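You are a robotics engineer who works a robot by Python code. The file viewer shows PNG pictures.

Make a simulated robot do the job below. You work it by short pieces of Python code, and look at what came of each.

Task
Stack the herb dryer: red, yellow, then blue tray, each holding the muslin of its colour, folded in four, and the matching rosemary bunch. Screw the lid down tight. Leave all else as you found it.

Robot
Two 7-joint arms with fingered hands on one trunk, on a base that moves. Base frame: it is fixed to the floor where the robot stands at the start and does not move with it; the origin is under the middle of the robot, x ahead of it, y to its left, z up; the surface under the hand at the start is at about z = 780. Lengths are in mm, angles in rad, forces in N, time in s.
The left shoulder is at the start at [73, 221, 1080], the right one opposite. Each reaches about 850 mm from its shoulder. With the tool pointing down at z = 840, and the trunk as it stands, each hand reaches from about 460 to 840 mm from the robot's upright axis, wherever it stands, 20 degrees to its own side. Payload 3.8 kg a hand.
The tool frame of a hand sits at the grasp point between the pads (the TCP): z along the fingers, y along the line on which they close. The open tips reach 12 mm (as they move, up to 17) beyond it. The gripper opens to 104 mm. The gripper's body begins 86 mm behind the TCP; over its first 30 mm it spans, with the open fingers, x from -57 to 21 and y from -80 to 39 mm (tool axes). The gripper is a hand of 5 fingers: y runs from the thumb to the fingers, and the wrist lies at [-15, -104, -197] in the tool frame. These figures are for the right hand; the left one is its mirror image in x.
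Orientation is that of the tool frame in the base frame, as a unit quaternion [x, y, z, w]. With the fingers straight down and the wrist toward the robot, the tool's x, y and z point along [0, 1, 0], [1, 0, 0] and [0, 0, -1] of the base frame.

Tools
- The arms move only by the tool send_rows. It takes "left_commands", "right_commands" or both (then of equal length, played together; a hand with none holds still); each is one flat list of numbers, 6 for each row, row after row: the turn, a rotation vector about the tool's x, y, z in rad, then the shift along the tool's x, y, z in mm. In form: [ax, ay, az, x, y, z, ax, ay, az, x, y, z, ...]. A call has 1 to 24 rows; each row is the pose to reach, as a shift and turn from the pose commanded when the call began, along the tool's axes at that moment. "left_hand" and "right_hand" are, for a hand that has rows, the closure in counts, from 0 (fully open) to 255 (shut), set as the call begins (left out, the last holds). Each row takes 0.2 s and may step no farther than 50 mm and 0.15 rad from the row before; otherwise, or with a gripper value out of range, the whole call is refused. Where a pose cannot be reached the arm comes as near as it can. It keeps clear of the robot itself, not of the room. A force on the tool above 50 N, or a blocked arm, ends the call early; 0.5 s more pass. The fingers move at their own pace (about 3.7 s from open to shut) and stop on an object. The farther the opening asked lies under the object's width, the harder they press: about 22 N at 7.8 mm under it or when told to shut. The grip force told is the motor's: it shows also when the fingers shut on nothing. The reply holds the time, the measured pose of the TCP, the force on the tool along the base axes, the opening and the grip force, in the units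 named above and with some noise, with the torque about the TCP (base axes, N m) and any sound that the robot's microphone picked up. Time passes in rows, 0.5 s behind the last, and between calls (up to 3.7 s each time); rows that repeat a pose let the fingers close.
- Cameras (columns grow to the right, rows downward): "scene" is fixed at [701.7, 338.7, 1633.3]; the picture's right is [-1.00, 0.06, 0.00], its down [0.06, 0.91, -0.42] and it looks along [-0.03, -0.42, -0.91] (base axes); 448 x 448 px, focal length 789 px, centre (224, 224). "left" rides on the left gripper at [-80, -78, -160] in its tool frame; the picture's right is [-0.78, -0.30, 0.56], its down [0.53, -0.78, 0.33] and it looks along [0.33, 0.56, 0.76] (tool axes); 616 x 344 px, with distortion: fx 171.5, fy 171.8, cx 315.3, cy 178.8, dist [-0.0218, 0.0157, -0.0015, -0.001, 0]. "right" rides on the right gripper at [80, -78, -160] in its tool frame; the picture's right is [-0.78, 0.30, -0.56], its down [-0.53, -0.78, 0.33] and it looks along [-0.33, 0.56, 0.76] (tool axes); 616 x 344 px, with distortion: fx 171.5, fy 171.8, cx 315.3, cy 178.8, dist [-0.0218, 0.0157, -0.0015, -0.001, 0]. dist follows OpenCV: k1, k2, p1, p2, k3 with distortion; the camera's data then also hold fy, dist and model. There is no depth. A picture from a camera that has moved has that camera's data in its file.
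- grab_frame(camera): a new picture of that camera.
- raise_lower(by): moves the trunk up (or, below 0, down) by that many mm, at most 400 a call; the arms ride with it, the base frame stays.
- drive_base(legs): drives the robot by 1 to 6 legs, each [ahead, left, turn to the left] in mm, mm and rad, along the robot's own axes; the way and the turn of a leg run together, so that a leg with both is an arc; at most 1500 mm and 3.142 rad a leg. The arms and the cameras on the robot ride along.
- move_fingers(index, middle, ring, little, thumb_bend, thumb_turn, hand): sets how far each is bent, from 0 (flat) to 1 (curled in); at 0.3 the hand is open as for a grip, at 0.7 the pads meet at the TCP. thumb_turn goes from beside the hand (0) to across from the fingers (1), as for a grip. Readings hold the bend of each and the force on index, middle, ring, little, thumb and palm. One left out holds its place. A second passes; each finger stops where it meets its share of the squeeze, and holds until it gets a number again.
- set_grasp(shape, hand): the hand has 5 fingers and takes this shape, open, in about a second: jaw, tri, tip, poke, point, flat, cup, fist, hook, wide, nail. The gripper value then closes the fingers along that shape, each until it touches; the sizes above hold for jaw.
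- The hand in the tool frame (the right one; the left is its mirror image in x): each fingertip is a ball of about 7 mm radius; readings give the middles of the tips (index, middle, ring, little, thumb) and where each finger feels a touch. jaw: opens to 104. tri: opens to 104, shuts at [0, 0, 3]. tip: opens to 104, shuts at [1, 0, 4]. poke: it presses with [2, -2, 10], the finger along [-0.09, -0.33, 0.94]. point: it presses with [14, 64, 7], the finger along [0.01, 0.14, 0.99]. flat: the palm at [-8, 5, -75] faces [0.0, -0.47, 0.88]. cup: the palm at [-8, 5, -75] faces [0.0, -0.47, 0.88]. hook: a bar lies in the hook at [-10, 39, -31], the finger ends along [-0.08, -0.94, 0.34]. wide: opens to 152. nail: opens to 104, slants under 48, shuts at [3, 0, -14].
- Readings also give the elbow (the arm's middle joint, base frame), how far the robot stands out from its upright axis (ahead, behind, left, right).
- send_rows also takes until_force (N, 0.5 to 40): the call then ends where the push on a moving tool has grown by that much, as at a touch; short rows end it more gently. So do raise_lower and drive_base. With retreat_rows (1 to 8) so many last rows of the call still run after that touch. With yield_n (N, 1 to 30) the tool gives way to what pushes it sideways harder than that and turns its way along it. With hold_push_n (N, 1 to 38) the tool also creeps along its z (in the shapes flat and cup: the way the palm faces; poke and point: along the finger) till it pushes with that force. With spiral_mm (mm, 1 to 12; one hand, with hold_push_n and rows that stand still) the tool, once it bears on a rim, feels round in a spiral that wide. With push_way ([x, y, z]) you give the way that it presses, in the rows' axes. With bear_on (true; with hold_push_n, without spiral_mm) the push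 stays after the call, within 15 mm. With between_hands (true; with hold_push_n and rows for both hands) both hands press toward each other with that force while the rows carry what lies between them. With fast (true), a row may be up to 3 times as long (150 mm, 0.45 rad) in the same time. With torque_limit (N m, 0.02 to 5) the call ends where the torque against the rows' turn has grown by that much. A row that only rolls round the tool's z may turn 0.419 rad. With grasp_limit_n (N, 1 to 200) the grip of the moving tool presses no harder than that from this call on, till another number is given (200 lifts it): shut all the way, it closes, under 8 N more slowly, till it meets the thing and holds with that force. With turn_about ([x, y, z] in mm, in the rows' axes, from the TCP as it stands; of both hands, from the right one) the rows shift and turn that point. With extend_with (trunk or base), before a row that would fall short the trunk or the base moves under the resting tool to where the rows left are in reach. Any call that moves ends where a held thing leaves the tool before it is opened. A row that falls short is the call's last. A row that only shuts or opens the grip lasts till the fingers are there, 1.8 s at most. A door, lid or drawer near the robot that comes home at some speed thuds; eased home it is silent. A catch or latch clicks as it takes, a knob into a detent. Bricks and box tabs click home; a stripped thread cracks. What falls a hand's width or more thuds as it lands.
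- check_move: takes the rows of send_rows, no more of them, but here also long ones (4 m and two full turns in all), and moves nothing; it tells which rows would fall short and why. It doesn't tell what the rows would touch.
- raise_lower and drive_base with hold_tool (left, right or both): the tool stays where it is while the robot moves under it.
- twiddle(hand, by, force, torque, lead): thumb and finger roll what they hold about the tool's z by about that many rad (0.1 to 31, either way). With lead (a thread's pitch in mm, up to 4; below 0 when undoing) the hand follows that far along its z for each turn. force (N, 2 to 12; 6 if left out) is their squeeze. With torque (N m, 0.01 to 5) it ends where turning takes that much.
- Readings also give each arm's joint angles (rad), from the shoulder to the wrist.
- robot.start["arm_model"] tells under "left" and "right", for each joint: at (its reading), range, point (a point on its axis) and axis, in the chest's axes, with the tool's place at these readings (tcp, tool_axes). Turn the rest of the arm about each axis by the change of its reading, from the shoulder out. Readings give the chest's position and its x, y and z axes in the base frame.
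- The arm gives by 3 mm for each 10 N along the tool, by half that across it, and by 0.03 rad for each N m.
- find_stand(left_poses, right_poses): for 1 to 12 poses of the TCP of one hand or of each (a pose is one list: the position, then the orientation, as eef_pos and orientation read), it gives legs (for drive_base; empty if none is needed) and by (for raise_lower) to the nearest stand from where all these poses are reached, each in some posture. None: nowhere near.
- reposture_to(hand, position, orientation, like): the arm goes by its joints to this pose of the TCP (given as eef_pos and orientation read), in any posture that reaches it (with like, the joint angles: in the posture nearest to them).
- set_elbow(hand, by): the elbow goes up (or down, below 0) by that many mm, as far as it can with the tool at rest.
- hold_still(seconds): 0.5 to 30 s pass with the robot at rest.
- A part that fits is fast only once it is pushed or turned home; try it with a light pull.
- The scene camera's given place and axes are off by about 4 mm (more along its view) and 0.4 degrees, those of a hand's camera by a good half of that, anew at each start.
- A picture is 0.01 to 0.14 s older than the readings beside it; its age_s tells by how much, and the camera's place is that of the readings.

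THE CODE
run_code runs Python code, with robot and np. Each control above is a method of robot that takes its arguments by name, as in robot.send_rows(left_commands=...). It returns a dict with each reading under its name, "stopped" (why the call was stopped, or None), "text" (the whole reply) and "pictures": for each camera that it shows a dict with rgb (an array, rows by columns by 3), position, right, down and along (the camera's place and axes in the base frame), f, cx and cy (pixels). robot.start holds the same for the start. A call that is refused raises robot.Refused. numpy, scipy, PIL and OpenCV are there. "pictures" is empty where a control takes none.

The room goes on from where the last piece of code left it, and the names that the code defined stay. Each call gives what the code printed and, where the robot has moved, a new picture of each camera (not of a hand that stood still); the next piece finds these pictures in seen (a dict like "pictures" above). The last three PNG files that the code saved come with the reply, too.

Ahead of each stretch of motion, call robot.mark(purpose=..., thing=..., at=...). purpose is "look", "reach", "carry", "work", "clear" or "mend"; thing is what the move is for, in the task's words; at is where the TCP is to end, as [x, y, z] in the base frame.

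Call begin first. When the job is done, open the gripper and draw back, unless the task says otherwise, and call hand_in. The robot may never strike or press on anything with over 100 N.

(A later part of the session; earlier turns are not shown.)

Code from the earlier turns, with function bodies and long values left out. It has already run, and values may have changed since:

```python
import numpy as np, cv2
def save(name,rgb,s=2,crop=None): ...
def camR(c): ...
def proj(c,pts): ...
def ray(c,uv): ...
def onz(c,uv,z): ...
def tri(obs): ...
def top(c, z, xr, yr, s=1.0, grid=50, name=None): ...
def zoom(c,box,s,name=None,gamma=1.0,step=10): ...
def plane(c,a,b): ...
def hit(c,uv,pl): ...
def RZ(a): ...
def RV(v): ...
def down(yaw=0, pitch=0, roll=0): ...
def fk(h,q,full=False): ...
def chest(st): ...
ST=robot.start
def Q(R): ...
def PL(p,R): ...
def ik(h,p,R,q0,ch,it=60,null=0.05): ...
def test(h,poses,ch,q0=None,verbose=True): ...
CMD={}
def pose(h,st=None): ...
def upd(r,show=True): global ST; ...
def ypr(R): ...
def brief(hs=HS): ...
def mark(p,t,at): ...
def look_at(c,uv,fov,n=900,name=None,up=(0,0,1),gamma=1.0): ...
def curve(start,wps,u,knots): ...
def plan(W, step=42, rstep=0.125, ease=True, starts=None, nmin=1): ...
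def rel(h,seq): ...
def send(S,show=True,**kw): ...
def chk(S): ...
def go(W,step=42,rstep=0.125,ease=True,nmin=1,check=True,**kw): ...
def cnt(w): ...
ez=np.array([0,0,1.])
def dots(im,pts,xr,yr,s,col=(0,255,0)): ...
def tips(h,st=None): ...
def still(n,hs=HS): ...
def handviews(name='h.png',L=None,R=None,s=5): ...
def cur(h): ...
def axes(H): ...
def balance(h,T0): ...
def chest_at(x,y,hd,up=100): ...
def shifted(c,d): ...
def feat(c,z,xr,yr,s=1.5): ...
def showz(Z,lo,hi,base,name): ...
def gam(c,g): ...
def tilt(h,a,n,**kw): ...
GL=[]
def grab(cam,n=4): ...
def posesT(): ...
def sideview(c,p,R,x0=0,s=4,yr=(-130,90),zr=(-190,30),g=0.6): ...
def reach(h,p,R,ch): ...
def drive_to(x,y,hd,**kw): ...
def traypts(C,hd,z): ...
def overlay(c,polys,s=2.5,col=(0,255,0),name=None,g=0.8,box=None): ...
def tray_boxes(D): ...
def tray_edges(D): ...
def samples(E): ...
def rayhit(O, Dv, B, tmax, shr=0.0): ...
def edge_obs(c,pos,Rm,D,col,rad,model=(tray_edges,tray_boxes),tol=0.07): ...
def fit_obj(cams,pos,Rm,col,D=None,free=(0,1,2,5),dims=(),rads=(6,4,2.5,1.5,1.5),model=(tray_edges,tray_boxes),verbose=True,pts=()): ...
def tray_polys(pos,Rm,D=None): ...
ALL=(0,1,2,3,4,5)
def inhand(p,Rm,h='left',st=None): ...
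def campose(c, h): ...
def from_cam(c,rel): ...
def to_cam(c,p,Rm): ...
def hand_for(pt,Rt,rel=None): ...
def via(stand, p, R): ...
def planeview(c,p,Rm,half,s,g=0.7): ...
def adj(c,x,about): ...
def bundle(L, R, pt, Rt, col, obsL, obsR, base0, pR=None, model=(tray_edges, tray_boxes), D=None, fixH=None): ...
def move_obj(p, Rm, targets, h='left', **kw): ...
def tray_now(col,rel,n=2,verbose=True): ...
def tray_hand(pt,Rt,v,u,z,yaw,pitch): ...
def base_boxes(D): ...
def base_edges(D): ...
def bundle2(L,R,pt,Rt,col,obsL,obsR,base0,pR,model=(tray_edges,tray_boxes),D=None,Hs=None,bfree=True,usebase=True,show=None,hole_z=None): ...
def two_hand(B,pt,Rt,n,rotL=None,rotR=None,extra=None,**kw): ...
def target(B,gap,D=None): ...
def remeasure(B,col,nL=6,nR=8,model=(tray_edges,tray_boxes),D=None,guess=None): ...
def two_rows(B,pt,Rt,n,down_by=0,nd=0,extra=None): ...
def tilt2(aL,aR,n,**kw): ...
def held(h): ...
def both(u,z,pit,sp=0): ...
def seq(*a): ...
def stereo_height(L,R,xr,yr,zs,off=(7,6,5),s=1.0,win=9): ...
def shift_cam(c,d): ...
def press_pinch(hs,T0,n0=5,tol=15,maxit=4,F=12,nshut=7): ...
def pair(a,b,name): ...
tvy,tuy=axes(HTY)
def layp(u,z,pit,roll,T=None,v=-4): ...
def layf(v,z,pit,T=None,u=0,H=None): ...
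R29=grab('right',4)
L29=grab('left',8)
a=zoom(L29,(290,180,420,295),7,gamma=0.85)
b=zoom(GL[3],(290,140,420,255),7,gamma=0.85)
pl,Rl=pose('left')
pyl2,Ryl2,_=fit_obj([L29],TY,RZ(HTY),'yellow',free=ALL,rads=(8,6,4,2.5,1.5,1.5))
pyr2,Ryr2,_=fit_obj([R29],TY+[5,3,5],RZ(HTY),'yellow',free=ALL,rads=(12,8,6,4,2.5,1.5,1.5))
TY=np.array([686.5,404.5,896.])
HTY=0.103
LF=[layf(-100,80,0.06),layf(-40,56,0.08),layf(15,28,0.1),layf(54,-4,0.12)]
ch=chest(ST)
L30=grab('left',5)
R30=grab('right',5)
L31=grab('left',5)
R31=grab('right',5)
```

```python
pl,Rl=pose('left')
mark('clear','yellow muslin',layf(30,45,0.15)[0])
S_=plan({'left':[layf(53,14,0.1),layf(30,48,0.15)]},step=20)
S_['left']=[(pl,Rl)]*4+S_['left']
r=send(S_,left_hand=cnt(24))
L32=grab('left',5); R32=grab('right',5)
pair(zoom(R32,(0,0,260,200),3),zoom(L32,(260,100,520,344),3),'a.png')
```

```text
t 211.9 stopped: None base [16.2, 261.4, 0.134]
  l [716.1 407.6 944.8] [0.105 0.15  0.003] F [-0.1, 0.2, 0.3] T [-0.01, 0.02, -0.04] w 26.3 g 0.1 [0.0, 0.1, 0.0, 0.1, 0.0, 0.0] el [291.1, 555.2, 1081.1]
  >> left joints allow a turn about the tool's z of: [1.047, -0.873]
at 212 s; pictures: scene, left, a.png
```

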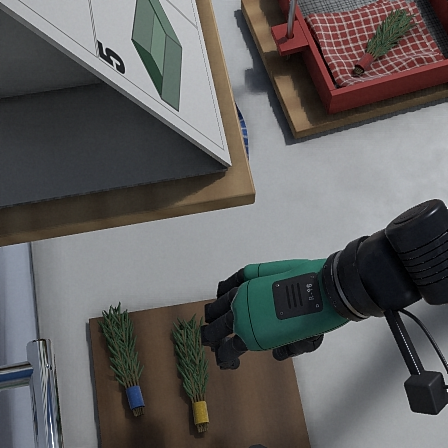

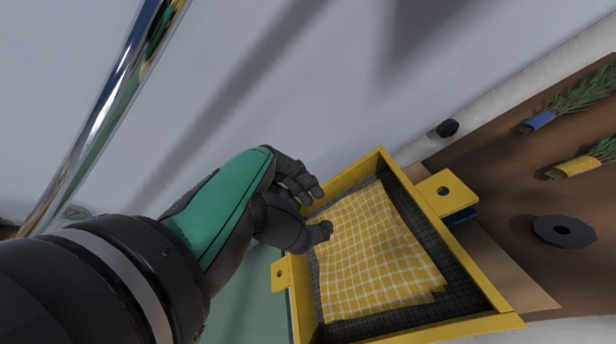

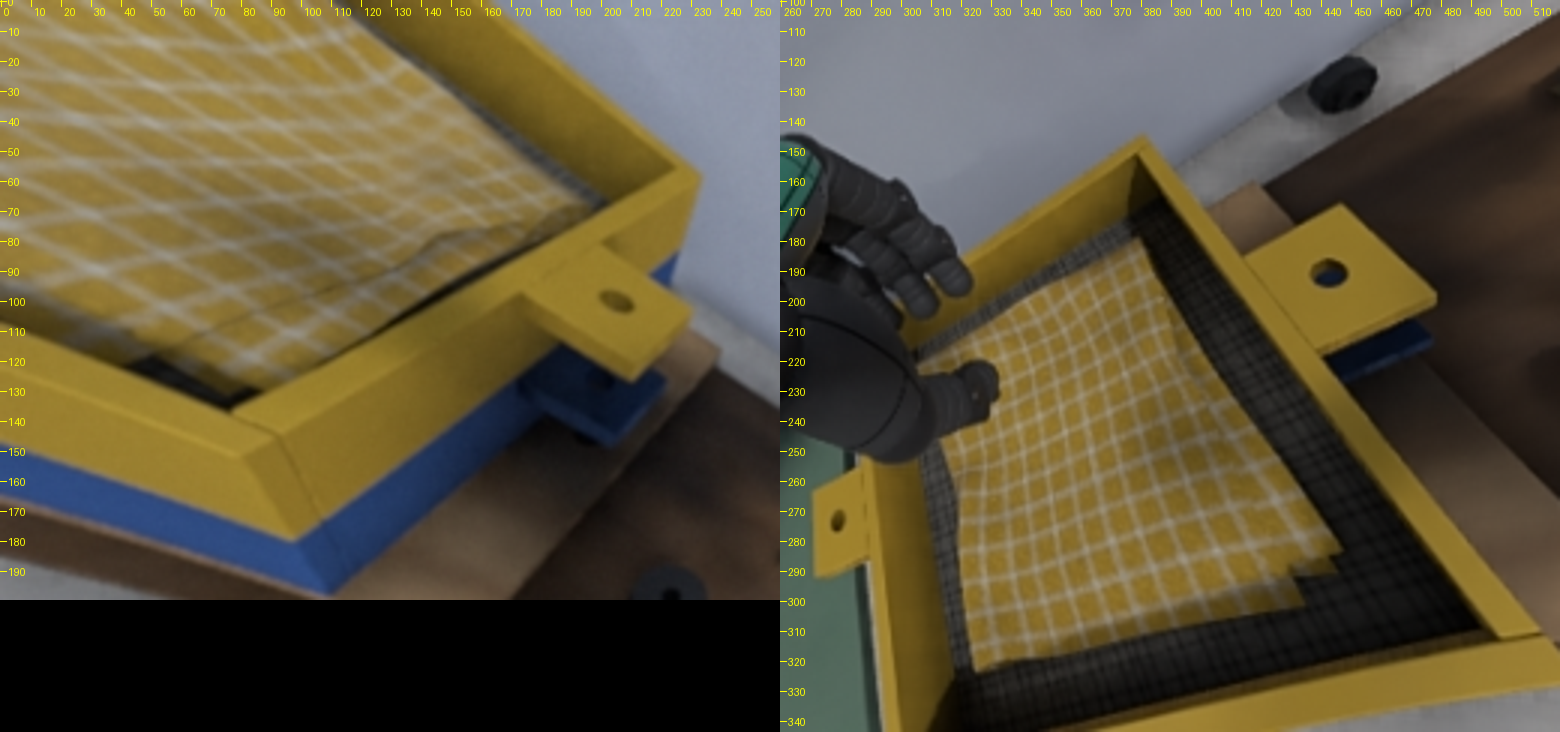

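```python
print(onz(R32,(270.5,192),799), onz(R32,(310,213),799), onz(R32,(261,186.5),799))
print(onz(L32,(578,166),795), tri([(R32,(270.5,192)),(shift_cam(L32,pyr2-pyl2),(578,166))]))
bY=onz(R32,(270.5,192),799)
mark('reach','yellow rosemary bunch',[bY[0],bY[1],845])
r=go({'left':[(np.array([600,440,965.]),down(0.1,0.25)),(np.array([485,490,960.]),down(0.1,0.35))],
      'right':[(np.array([700,160,880.]),down(0.02,0.08)),(np.array([bY[0],bY[1],842.]),down(0.0,0.01))]},step=36)
R33=grab('right',6); L33=grab('left',4)
pair(zoom(R33,(250,140,380,270),6),top(R33,799,(640,860),(40,260),3.5,grid=20),'a.png')
```

```text
[723.09196677 168.14902432 799.        ] [732.05178539  83.71094254 799.        ] [721.89332818 186.47946091 799.        ]
[717.66076754 158.63381522 795.        ] (array([719.3, 167.9, 809.3]), array([3., 3.]))
check: every row is in reach
t 214.2 stopped: None base [16.2, 261.4, 0.134]
  l [485.5 489.2 960. ] [ 0.097  0.346 -0.007] F [-0.1, 0.2, 0.0] T [-0.03, -0.01, -0.05] w 26.3 g 0.0 [0.1, 0.0, 0.0, 0.0, 0.0, 0.0] el [109.0, 739.1, 1067.0]
  r [723.5 167.7 842.2] [ 0.     0.008 -0.003] F [-0.2, 0.5, 0.3] T [-0.05, -0.01, -0.03] w 31.9 g 0.0 [0.0, 0.0, 0.1, 0.0, 0.0, 0.0] el [323.2, 4.1, 1023.9]
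  >> left joints allow a turn about the tool's z of: [4.189, -0.873]
  >> right joints allow a turn about the tool's z of: [0.873, -1.047]
at 214 s; pictures: scene, right, left, a.png
```

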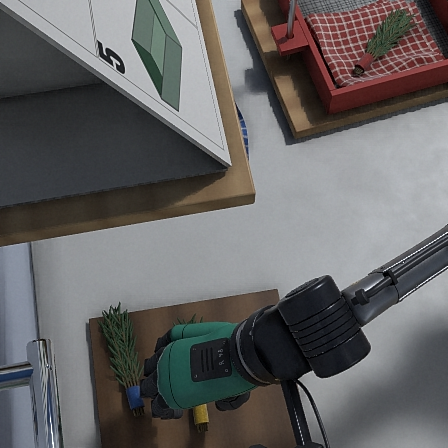

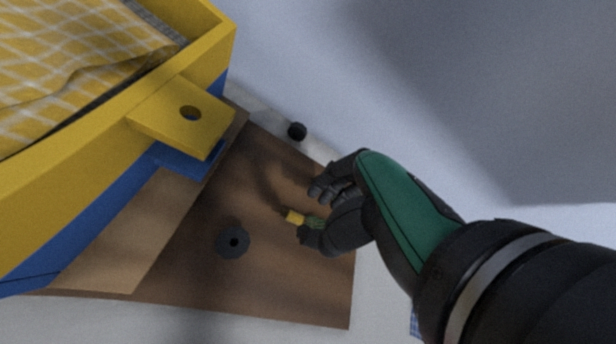

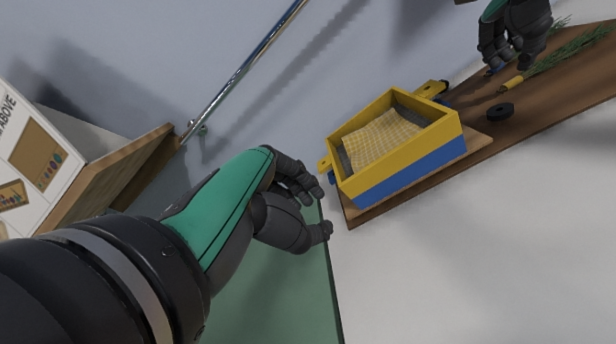

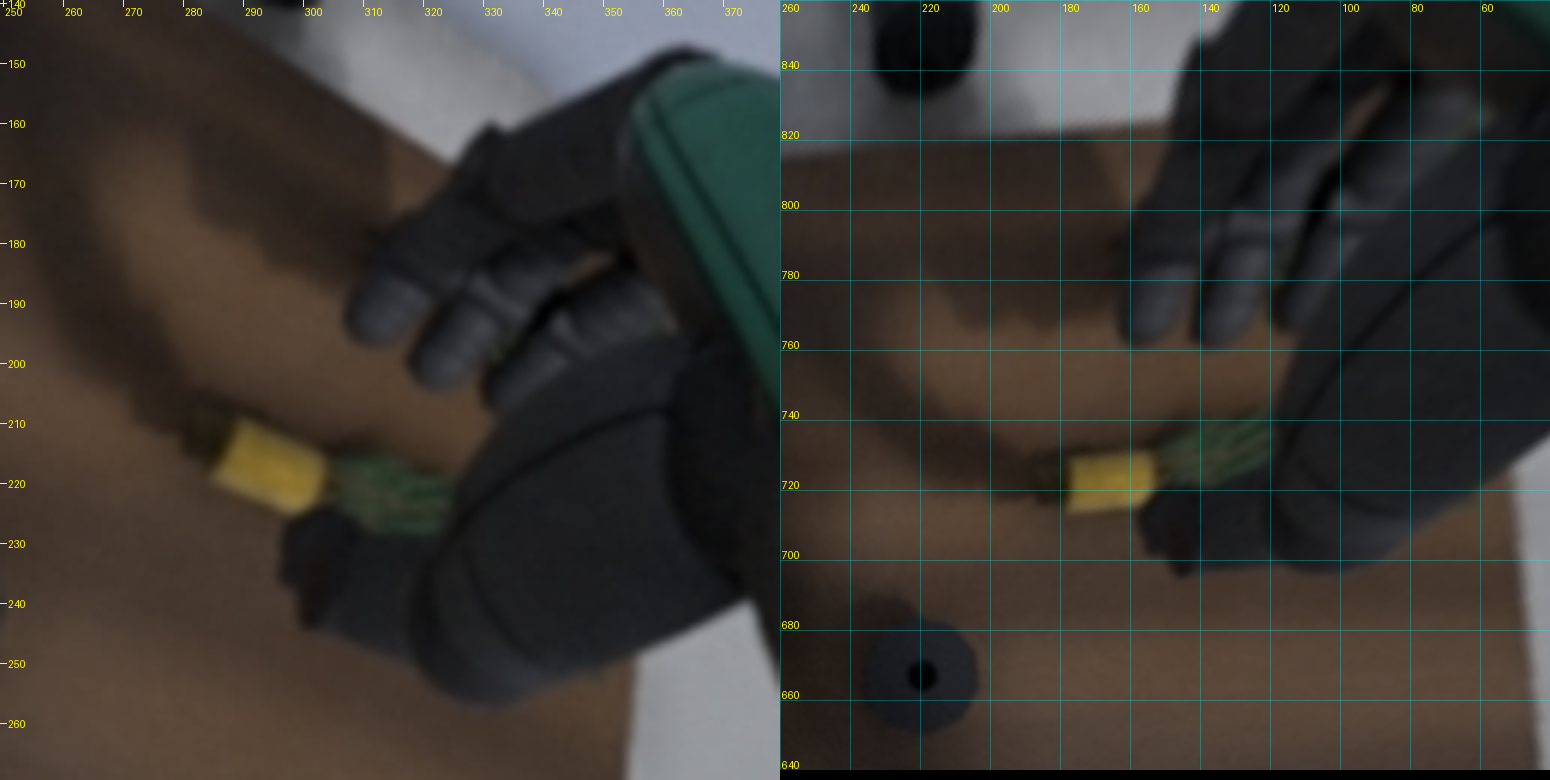

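```python
bY=np.array([722.5,167,807.]); Rb_=down(0.08,0.008)
mark('reach','yellow rosemary bunch',bY-ez*4)
r=go({'right':[(bY,Rb_)]},step=20)
T0={'right':np.array(ST['right_torque'])}
r=send(still(5,('right',)),hold_push_n=3); print(balance('right',T0['right']))
if ST['right_wrist_force'][2]<1.8: r=send(still(3,('right',)),hold_push_n=3)
r=robot.send_rows(right_commands=[0]*6*7,right_hand=255,grasp_limit_n=12,hold_push_n=3); upd(r,False); CMD.clear(); brief(('right',)); print(ST['right_fingertips'],ST['right_touch'])
pr,Rr=pose('right')
mark('carry','yellow rosemary bunch',TY+[-16,38,-10])
r=send({'right':[(pr+ez*d,Rr) for d in (3,8,16,28,42)]})
R34=grab('right',4); L34=grab('left',4)
pair(zoom(R34,(250,140,380,270),5),zoom(L34,(460,0,616,130),5),'a.png')
```

```text
check: every row is in reach
t 215.2 stopped: None base [16.2, 261.4, 0.134]
  r [721.9 167.3 806.8] [0.081 0.007 0.001] F [-0.3, 0.3, 0.2] T [-0.03, -0.04, -0.01] w 31.9 g 0.0 [0.0, 0.1, 0.0, 0.1, 0.0, 0.0] el [319.1, 5.9, 1017.0]
  >> right joints allow a turn about the tool's z of: [0.873, -0.873]
t 216.3 stopped: None base [16.2, 261.4, 0.134]
  r [722.1 167.7 803.7] [0.081 0.01  0.001] F [0.0, -0.5, 3.6] T [0.0, -0.08, -0.03] w 32.0 g 0.1 [1.8, 0.1, 0.0, 0.1, 1.8, 0.0] el [317.9, 6.8, 1016.1]
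  >> right joints allow a turn about the tool's z of: [0.873, -0.873]
11.7
t 219.1 stopped: None base [16.2, 261.4, 0.134]
  r [722.2 167.8 804.1] [0.081 0.009 0.002] F [-0.6, -0.4, 3.1] T [0.0, -0.03, 0.0] w 7.6 g 11.9 [8.4, 2.7, 1.5, 0.0, 11.8, 0.0] el [317.9, 6.8, 1016.1]
  >> right joints allow a turn about the tool's z of: [0.873, -0.873]
[[6.0, 10.7, 4.2], [-10.3, 8.8, 4.1], [-26.8, 6.9, 0.1], [-43.1, 6.0, -11.4], [-0.1, -14.2, 3.3]] [[7.0, 7.7, 6.3], [-10.3, 3.8, 4.3], [-29.0, 4.0, 4.8], None, [-0.8, -9.7, 4.1]]
t 220.5 stopped: None base [16.2, 261.4, 0.134]
  r [721.9 167.4 844.4] [0.081 0.009 0.002] F [-0.3, -0.2, -0.1] T [0.05, -0.03, 0.01] w 7.5 g 12.2 [7.3, 2.6, 1.4, 0.0, 10.7, 0.1] el [322.1, -1.1, 1023.1]
  >> right joints allow a turn about the tool's z of: [1.047, -1.047]
at 220 s; pictures: scene, right, a.png
```

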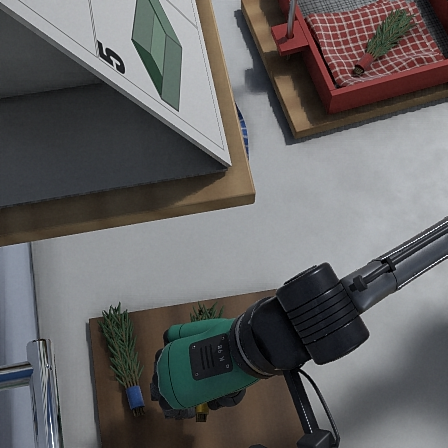

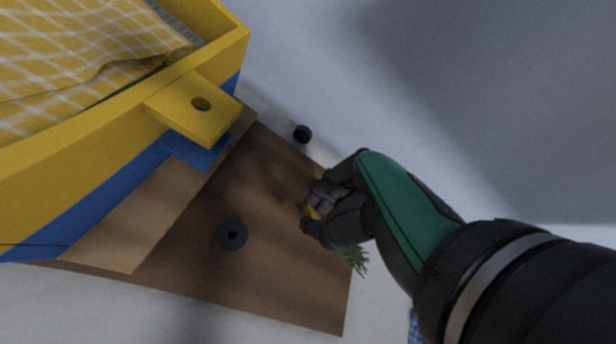

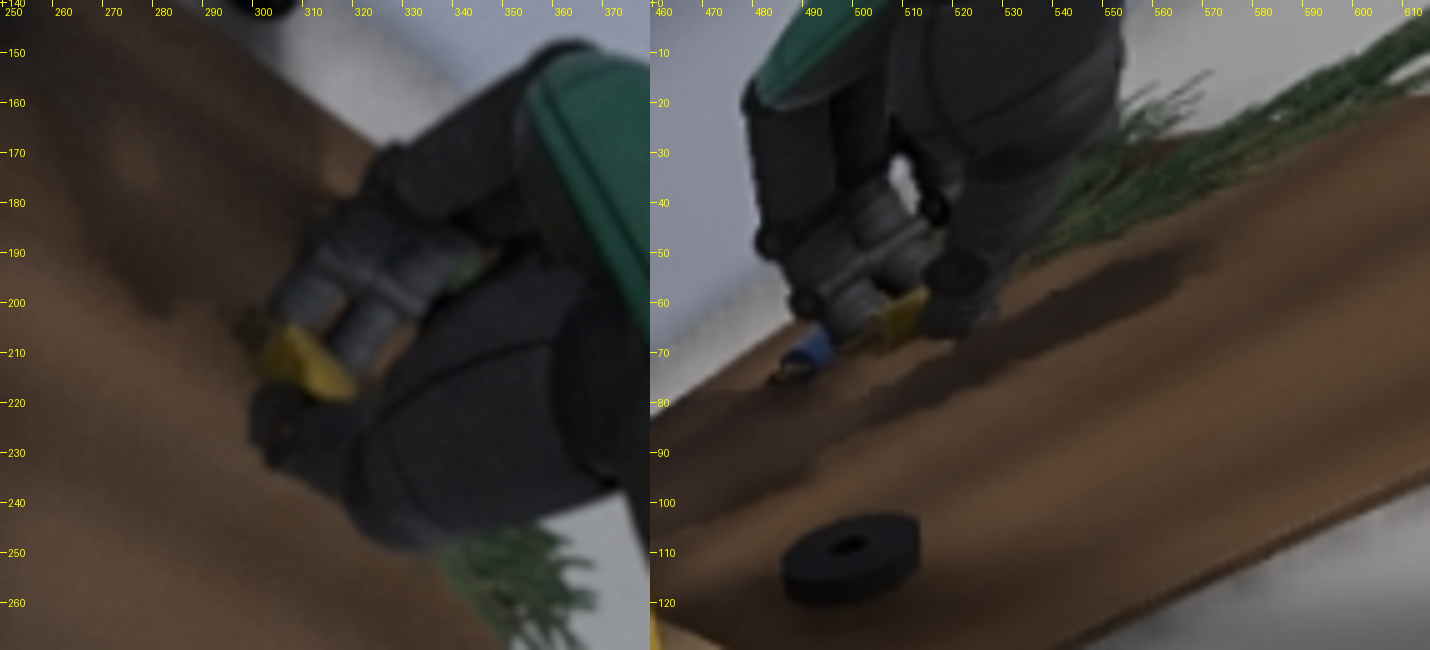

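```python
pr,Rr=pose('right'); tipb=onz(R34,(362,268),838); d=tipb-pr; print(d.round(),np.arctan2(d[1],d[0]))
ang=np.arctan2(d[1],d[0])-0.08   # bunch heading relative to hand yaw
TYr=np.array([692,407.5,901.5])
yawp=0.95; db=np.array([np.cos(ang+yawp),np.sin(ang+yawp),0]); print(db)
cc=TYr+tvy*4+tuy*4
pb_=cc-db*40; pb_[2]=TYr[2]-17; print(pb_.round(), 'band (v,u)',(pb_-TYr)@tvy,(pb_-TYr)@tuy,'tip',(pb_+db*105-TYr)@tvy,(pb_+db*105-TYr)@tuy)
Wb=[(pr+ez*75+[-5,15,0],down(0.2,0.05)),(np.array([700,280,965.]),down(0.55,0.12)),(pb_+ez*60+[3,-25,0],down(0.9,0.2)),(pb_+ez*22,down(yawp,0.2))]
ch=chest(ST); print(test('right',Wb+[(pb_,down(yawp,0.2))],ch),reach('right',pb_,down(yawp,0.2),ch))
top(L32,862,(580,800),(290,520),3,grid=20,name='a.png')
```

```text
[-22. -98.  -6.] -1.7931305103878283
[ 0.60332655 -0.79749424  0.        ]
[671. 444. 884.] band (v,u) -16.691069305513746 38.23272777612715 tip 37.622987621459984 -51.62818263620653
right [717. 182. 919.] err 0.0 margin 0.78 [ 1.    0.38 -0.65  1.25  0.5  -1.21  0.39] elbow [ 329.  -13. 1038.]
right [700. 280. 965.] err 0.0 margin 0.68 [ 1.08  0.28 -0.68  1.25  0.66 -1.17  0.13] elbow [ 342.   19. 1052.]
right [674. 419. 944.] err 0.0 margin 0.43 [ 1.15  0.03 -0.76  0.97  0.82 -0.97 -0.19] elbow [ 346.   94. 1063.]
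right [671. 444. 906.] err 0.0 margin 0.38 [ 1.19 -0.02 -0.9   0.8   0.97 -0.83 -0.27] elbow [ 347.  111. 1073.]
right [671. 444. 884.] err 0.0 margin 0.38 [ 1.2  -0.02 -0.98  0.75  1.05 -0.76 -0.29] elbow [ 346.  112. 1074.]
0.3792588377619175 599
at 220 s; pictures: a.png
```

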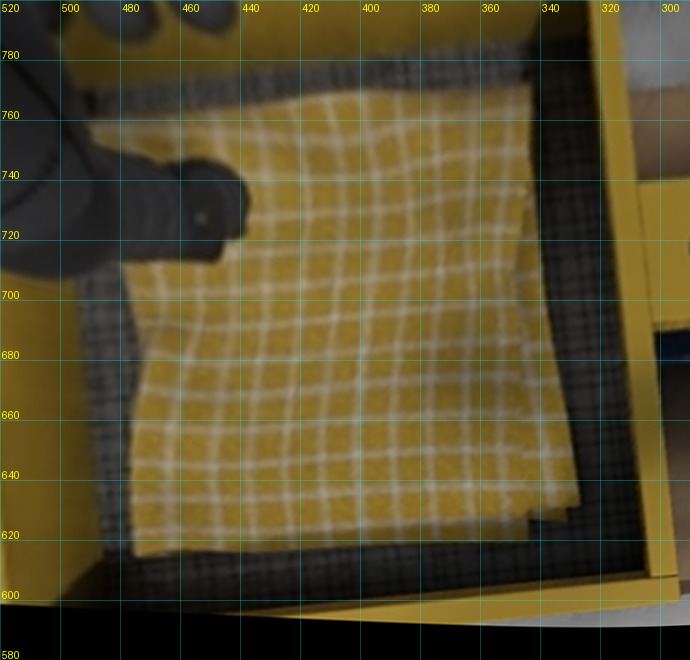

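```python
pb_=np.array([673,445,884.]); Rb_=down(0.95,0.2)
mark('carry','yellow rosemary bunch',pb_)
r=go({'right':Wb[:2]+[(pb_+ez*55+[3,-22,0],down(0.9,0.2)),(pb_+ez*16,Rb_)]},step=32)
r=go({'right':[(pb_,Rb_)]},step=6,until_force=2.5,check=False)
R35=grab('right',4); L35=grab('left',4)
pair(zoom(R35,(180,80,420,320),3),zoom(L35,(310,40,490,220),4),'a.png')
```

```text
check: every row is in reach
t 223.7 stopped: None base [16.2, 261.4, 0.134]
  r [673.7 445.3 899.6] [0.946 0.198 0.001] F [-0.4, -0.1, 0.2] T [0.01, -0.03, -0.02] w 7.5 g 11.9 [7.2, 2.7, 1.4, 0.0, 10.7, 0.1] el [346.0, 117.1, 1075.0]
  >> right joints allow a turn about the tool's z of: [1.396, -0.175]
t 224.8 stopped: None base [16.2, 261.4, 0.134]
  r [672.7 445.2 883.8] [ 0.955  0.201 -0.005] F [-0.4, 0.1, 0.5] T [-0.03, -0.07, -0.02] w 8.1 g 12.0 [7.4, 2.9, 2.7, 0.0, 11.2, 0.0] el [345.9, 115.0, 1073.9]
  >> right joints allow a turn about the tool's z of: [1.222, -0.175]
at 225 s; pictures: scene, right, a.png
```

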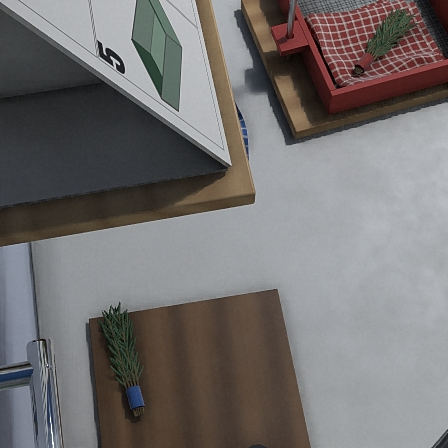

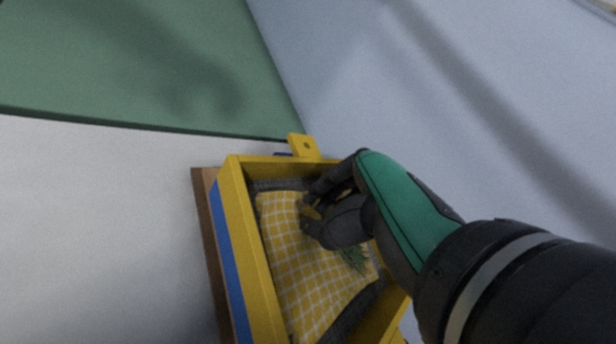

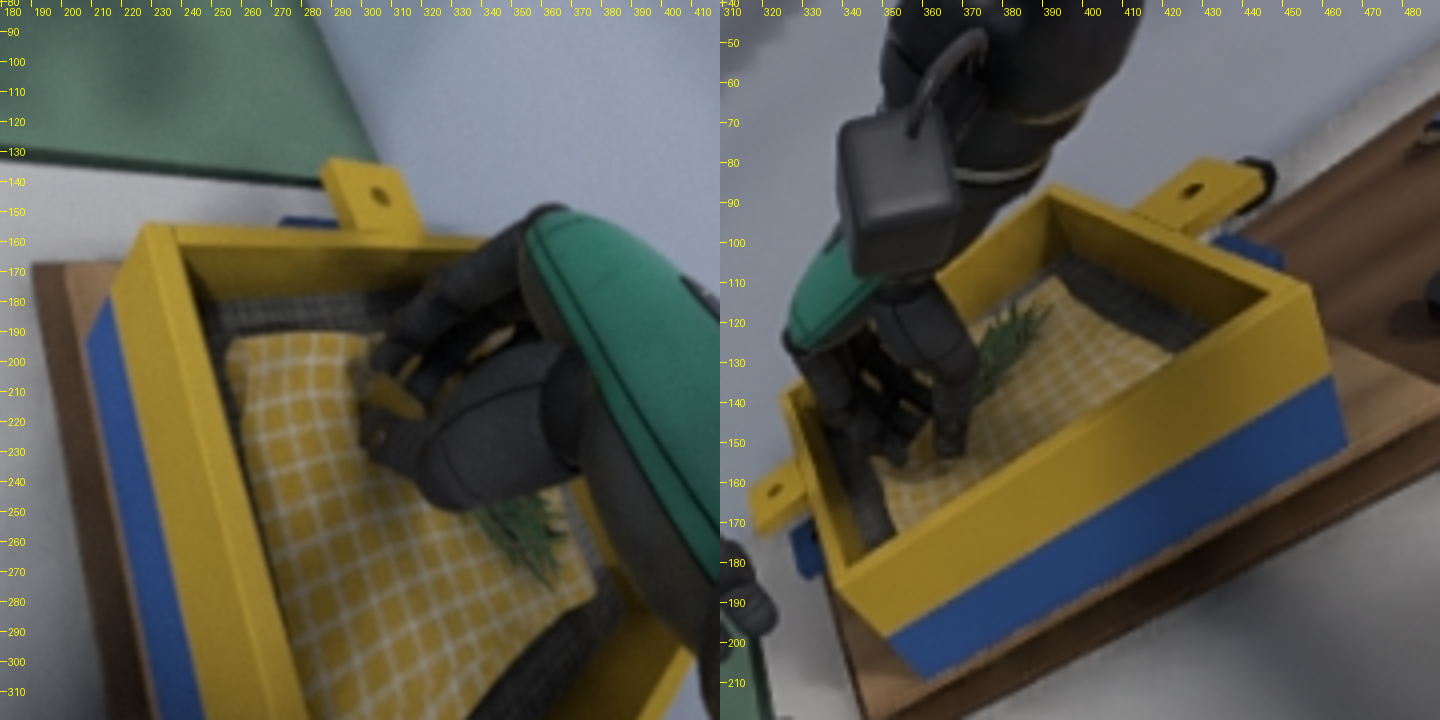

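```python
pr,Rr=pose('right'); pl,Rl=pose('left'); RT=RZ(HTY)
gl=tray_hand(TY,RT,-95.4,-3,-17,0,0.4)
hovL=(gl[0]+ez*48-tvy*6,gl[1])
waitR=(np.array([655,245,985.]),down(1.07,0.25))
W={'right':[(pr+ez*35,Rr),(pr+ez*80+[-5,-45,0],down(1.0,0.22)),waitR],
   'left':[(pl+[4,-3,0],Rl),(pl+[20,-15,0],Rl),hovL]}
S_=plan(W,step=34)
S_['right']=[(pr,Rr)]*4+S_['right']; S_['left']=[(pl,Rl)]*4+S_['left']
if chk(S_):
    mark('reach','yellow tray',gl[0])
    r=send(S_,right_hand=cnt(30),left_hand=cnt(27),grasp_limit_n=200)
    R36=grab('right',5); L36=grab('left',5)
    pyl3,Ryl3,_=fit_obj([L36],TY,RZ(HTY),'yellow',free=ALL,rads=(8,6,4,2.5,1.5,1.5))
    pyr3,Ryr3,_=fit_obj([R36],TYr,RZ(HTY),'yellow',free=ALL,rads=(12,8,6,4,2.5,1.5,1.5))
    pair(zoom(R36,(150,60,400,310),3),zoom(L36,(260,60,510,310),3),'a.png')
```

```text
check: every row is in reach
t 228.9 stopped: None base [16.2, 261.4, 0.134]
  r [655.3 243.9 985. ] [1.068 0.252 0.001] F [-0.1, 0.1, 0.1] T [-0.02, 0.0, -0.01] w 29.4 g 0.0 [0.0, 0.1, 0.0, 0.0, 0.0, 0.0] el [326.1, -63.2, 1064.1]
  l [585.6 392.2 927.2] [0.104 0.401 0.001] F [-0.3, 0.6, 0.2] T [-0.05, -0.02, -0.08] w 27.9 g 0.1 [0.0, 0.0, 0.0, 0.0, 0.0, 0.0] el [204.0, 639.2, 1013.9]
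  >> left joints allow a turn about the tool's z of: [3.84, -1.745]
  >> right joints allow a turn about the tool's z of: [2.967, -1.047]
fit [685.9 403.  893.7] ypr [ 0.1013  0.0092 -0.0074] n [110] mad 0.10 {}
fit [693.1 407.  900.8] ypr [ 0.1036 -0.0028  0.0058] n [130] mad 0.08 {}
at 229 s; pictures: scene, right, left, a.png
```

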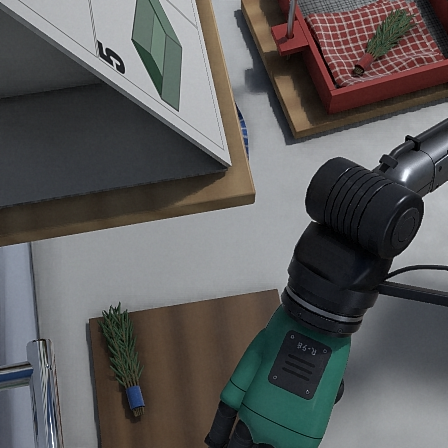

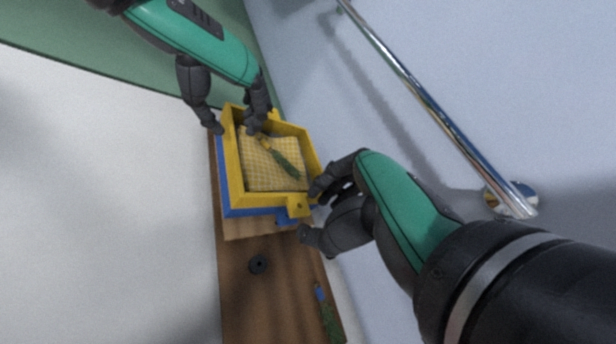

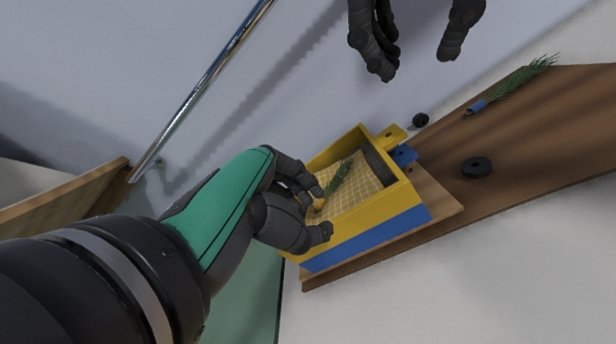

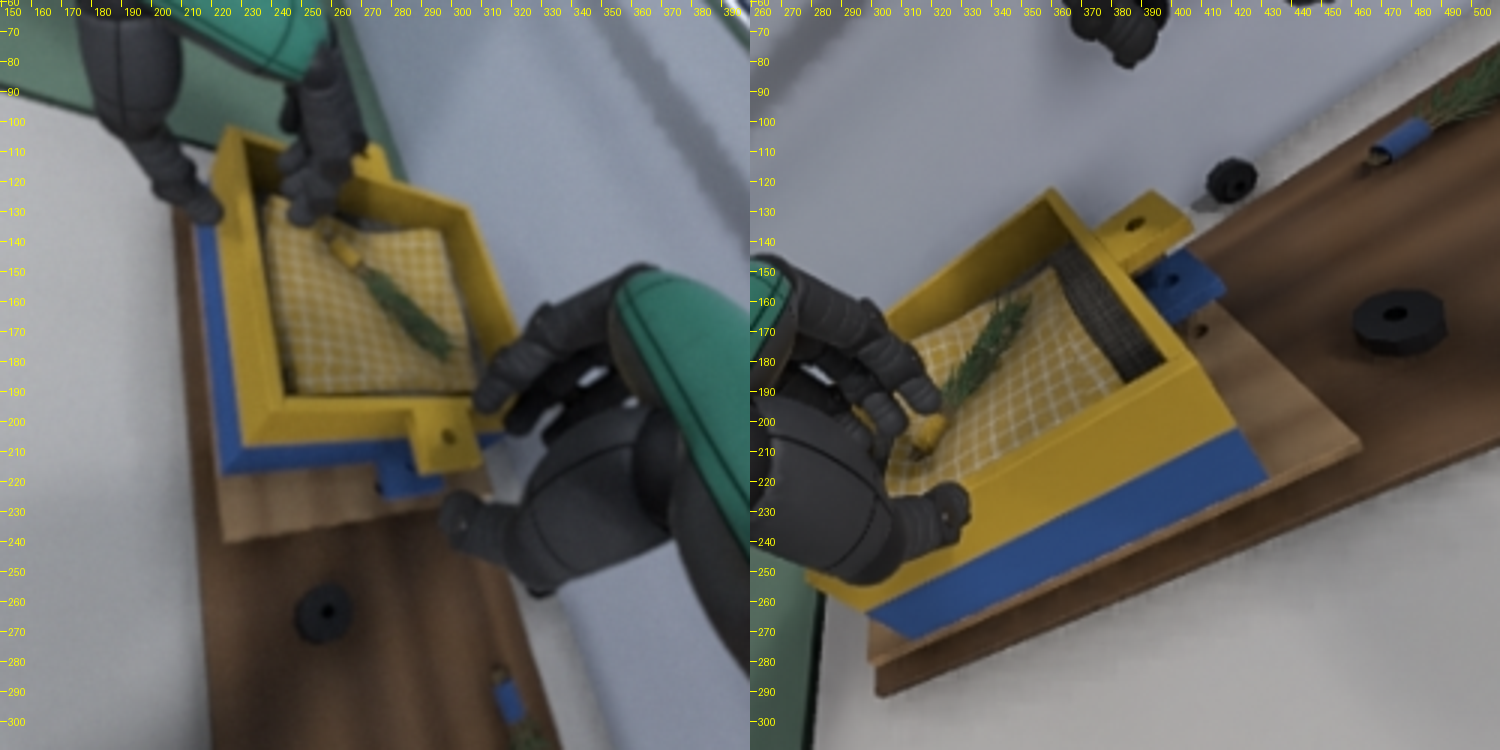

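```python
RT=RZ(0.1015); pT=pyl3.copy(); pT[2]=894.5
gl=tray_hand(pT,RT,-95.4,-3,-18,0,0.4)
mark('reach','yellow tray',gl[0])
r=go({'left':[(gl[0]+ez*18-tvy*1,gl[1]),gl]},step=20)
r=send(still(5,('left',)),left_hand=255,grasp_limit_n=200); print(ST['left_fingertips'],ST['left_touch'])
pl,Rl=pose('left'); relT=(Rl.T@(pT-pl),Rl.T@RT)
ok=ST['left_finger_force']>18 and ST['left_grip_width']>2
if ok:
    G2=pl+[-10,10,32]; R2_=RZ(-0.6)@Rl@RV([-0.07,0,0])
    mark('carry','yellow tray',G2)
    r=go({'left':[(pl+ez*16,Rl@RV([-0.05,0,0])),(pl+[-3,3,28],RZ(-0.12)@Rl@RV([-0.07,0,0])),(G2,R2_)]},step=14,rstep=0.1)
    L37=grab('left',2); R37=grab('right',3)
    pl,Rl=pose('left'); Rd=Rl@RV([0.09,0,0])
    pg,Rg=pl+Rd@relT[0],Rd@relT[1]
    p37,R37m,_=fit_obj([L37],pg,Rg,'yellow',free=ALL,rads=(12,8,6,4,2.5,1.5,1.5))
    q37,Q37,_=fit_obj([R37],p37+(pyr3-pyl3),R37m,'yellow',free=ALL,rads=(12,8,6,4,2.5,1.5,1.5))
    pair(overlay(L37,tray_polys(p37,R37m),box=(240,60,490,310),s=3),overlay(R37,tray_polys(q37,Q37),box=(150,60,400,310),s=3),'a.png')
```

```text
check: every row is in reach
t 230.2 stopped: None base [16.2, 261.4, 0.134]
  l [592.4 390.2 876.1] [ 0.104  0.403 -0.003] F [-0.2, 0.4, 0.1] T [-0.03, 0.0, -0.05] w 27.9 g 0.1 [0.0, 0.1, 0.0, 0.0, 0.0, 0.0] el [196.9, 631.2, 1001.0]
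  >> left joints allow a turn about the tool's z of: [3.84, -2.618]
t 233.2 stopped: None base [16.2, 261.4, 0.134]
  l [592.4 390.2 875.8] [ 0.104  0.399 -0.001] F [-0.3, -0.2, 0.4] T [0.02, 0.1, -0.03] w 8.1 g 22.4 [11.5, 4.6, 1.4, 0.9, 18.1, 0.0] el [198.1, 631.0, 1001.0]
  >> left joints allow a turn about the tool's z of: [3.84, -2.618]
[[-5.2, 13.0, 3.9], [9.8, 12.5, 2.2], [27.0, 12.3, -0.3], [41.5, 15.3, -12.5], [-1.1, -5.3, 1.7]] [[-6.1, 8.1, 2.1], [9.8, 7.7, 1.9], [26.4, 9.3, -2.9], [42.2, 9.8, -12.1], [-1.3, -0.7, 3.8]]
check: every row is in reach
t 235.3 stopped: None base [16.2, 261.4, 0.134]
  l [581.6 400.2 908.8] [-0.498  0.468  0.006] F [-0.4, 0.0, -1.9] T [0.06, 0.13, 0.02] w 7.6 g 21.9 [13.6, 4.6, 1.8, 0.7, 20.3, 0.1] el [176.0, 708.8, 1072.2]
  >> left joints allow a turn about the tool's z of: [0.175, -2.443]
fit [671.2 367.7 921.5] ypr [-0.372   0.0631 -0.0337] n [112] mad 0.13 {}
fit [679.7 367.7 930.1] ypr [-0.3594  0.0756 -0.0075] n [118] mad 0.17 {}
at 236 s; pictures: scene, left, a.png
```

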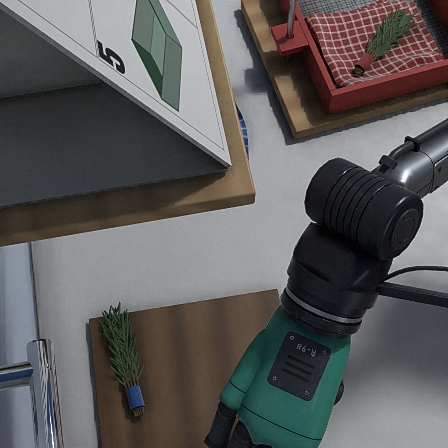

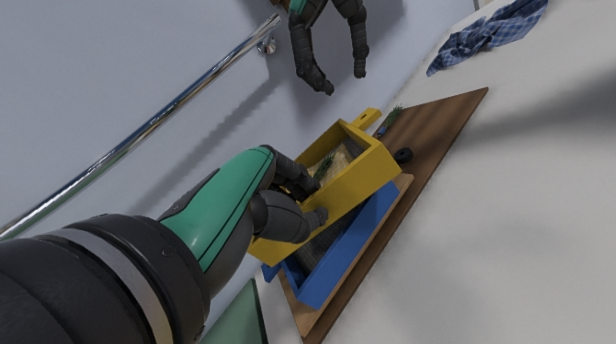

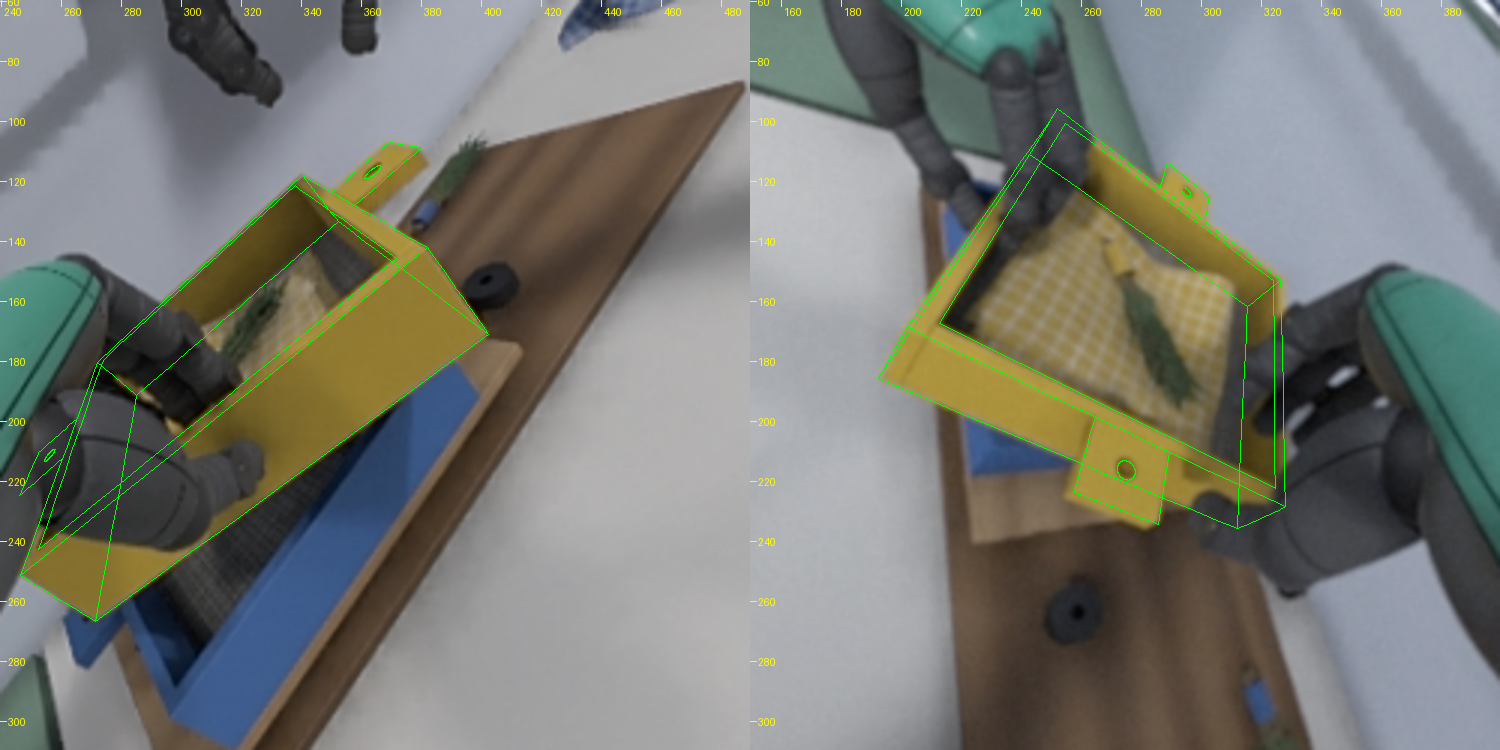

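```python
R38=grab('right',2)
q38,Q38,_=fit_obj([R38],q37,Q37,'yellow',free=ALL,rads=(8,6,4,2.5,1.5,1.5))
gr=tray_hand(q38,Q38,46,-95,-17,np.pi/2,0.28)
ab=tray_hand(q38,Q38,46,-96.5,22,np.pi/2,0.28)
ch=chest(ST); print(gr[0].round(),ypr(gr[1]),test('right',[ab,gr],ch),reach('right',*gr,ch))
if np.linalg.norm(q38-q37)<12:
    mark('reach','yellow tray',gr[0])
    r=go({'right':[ab,gr]},step=22)
    if r is not None:
        R39=grab('right',1); q39,Q39,_=fit_obj([R39],q38,Q38,'yellow',free=ALL,rads=(6,4,2.5,1.5,1.5))
        pr,Rr=pose('right'); loc=Q39.T@(pr-q39); print('right TCP in tray',loc.round(1))
        if abs(loc[1]+95)<7 and loc[2]<-10:
            r=send(still(5,('right',)),right_hand=255,grasp_limit_n=200); print(ST['right_fingertips'],ST['right_touch']); brief()
    L40=grab('left',3); R40=grab('right',3)
    p40,P40,_=fit_obj([L40],p37,R37m,'yellow',free=ALL,rads=(8,6,4,2.5,1.5,1.5))
    q40,Q40,_=fit_obj([R40],q38,Q38,'yellow',free=ALL,rads=(8,6,4,2.5,1.5,1.5))
    pair(overlay(L40,tray_polys(p40,P40),box=(240,60,490,310),s=3),overlay(R40,tray_polys(q40,Q40),box=(150,60,400,310),s=3),'a.png')
```

```text
fit [679.7 367.4 930.2] ypr [-0.3604  0.0758 -0.0079] n [117] mad 0.18 {}
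right [690. 261. 949.] err 0.0 margin 0.76 [ 1.18  0.36 -0.73  0.89  1.53 -1.14 -0.88] elbow [ 353.   -2. 1079.]
right [688. 263. 911.] err 0.0 margin 0.74 [ 1.13  0.34 -0.73  0.85  1.54 -1.09 -0.94] elbow [ 348.    3. 1066.]
[688. 263. 911.] [1.189 0.271 0.079] 0.7372503426762337 590
check: every row is in reach
t 237.9 stopped: None base [16.2, 261.4, 0.134]
  r [687.3 262.8 910.1] [1.188 0.267 0.079] F [-0.4, 0.7, 0.3] T [-0.09, -0.03, -0.01] w 29.4 g 0.1 [0.0, 0.1, 0.0, 0.2, 0.1, 0.0] el [346.1, 4.2, 1064.0]
  >> right joints allow a turn about the tool's z of: [2.443, -0.175]
fit [681.8 367.3 929.6] ypr [-0.3682  0.0371 -0.008 ] n [106] mad 0.13 {}
right TCP in tray [ 43.4 -95.4 -18.7]
t 240.5 stopped: None base [16.2, 261.4, 0.134]
  r [686.9 263.1 910.3] [1.197 0.266 0.075] F [-2.6, 1.7, 0.0] T [-0.17, -0.09, 0.22] w 0.4 g 21.9 [10.1, 7.5, 4.3, 3.0, 23.6, 0.1] el [346.9, 4.9, 1064.0]
  >> right joints allow a turn about the tool's z of: [2.443, -0.175]
[[6.0, 8.8, 4.2], [-12.6, 6.7, 3.9], [-27.6, 6.9, 0.4], [-42.2, 11.8, -12.1], [1.5, -9.8, 2.8]] [[5.4, 3.4, 1.6], [-11.4, 3.0, 3.3], [-28.2, 3.0, -1.1], [-44.9, 10.4, -11.7], [0.8, -4.9, 4.4]]
t 240.5 stopped: None base [16.2, 261.4, 0.134]
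  l [582.  399.6 908.6] [-0.507  0.469  0.005] F [2.2, -1.0, -1.4] T [0.19, 0.26, -0.09] w 6.8 g 22.4 [14.2, 5.5, 2.8, 2.7, 21.4, 0.0] el [176.1, 709.0, 1073.1]
  r [686.9 263.1 910.3] [1.197 0.266 0.075] F [-2.6, 1.7, 0.0] T [-0.17, -0.09, 0.22] w 0.4 g 21.9 [10.1, 7.5, 4.3, 3.0, 23.6, 0.1] el [346.9, 4.9, 1064.0]
  >> right joints allow a turn about the tool's z of: [2.443, -0.175]
fit [671.3 365.9 920.9] ypr [-0.397   0.0643 -0.0248] n [105] mad 0.11 {}
fit [681.3 364.7 927.3] ypr [-0.3989  0.0609 -0.0012] n [101] mad 0.15 {}
at 241 s; pictures: scene, right, a.png
```

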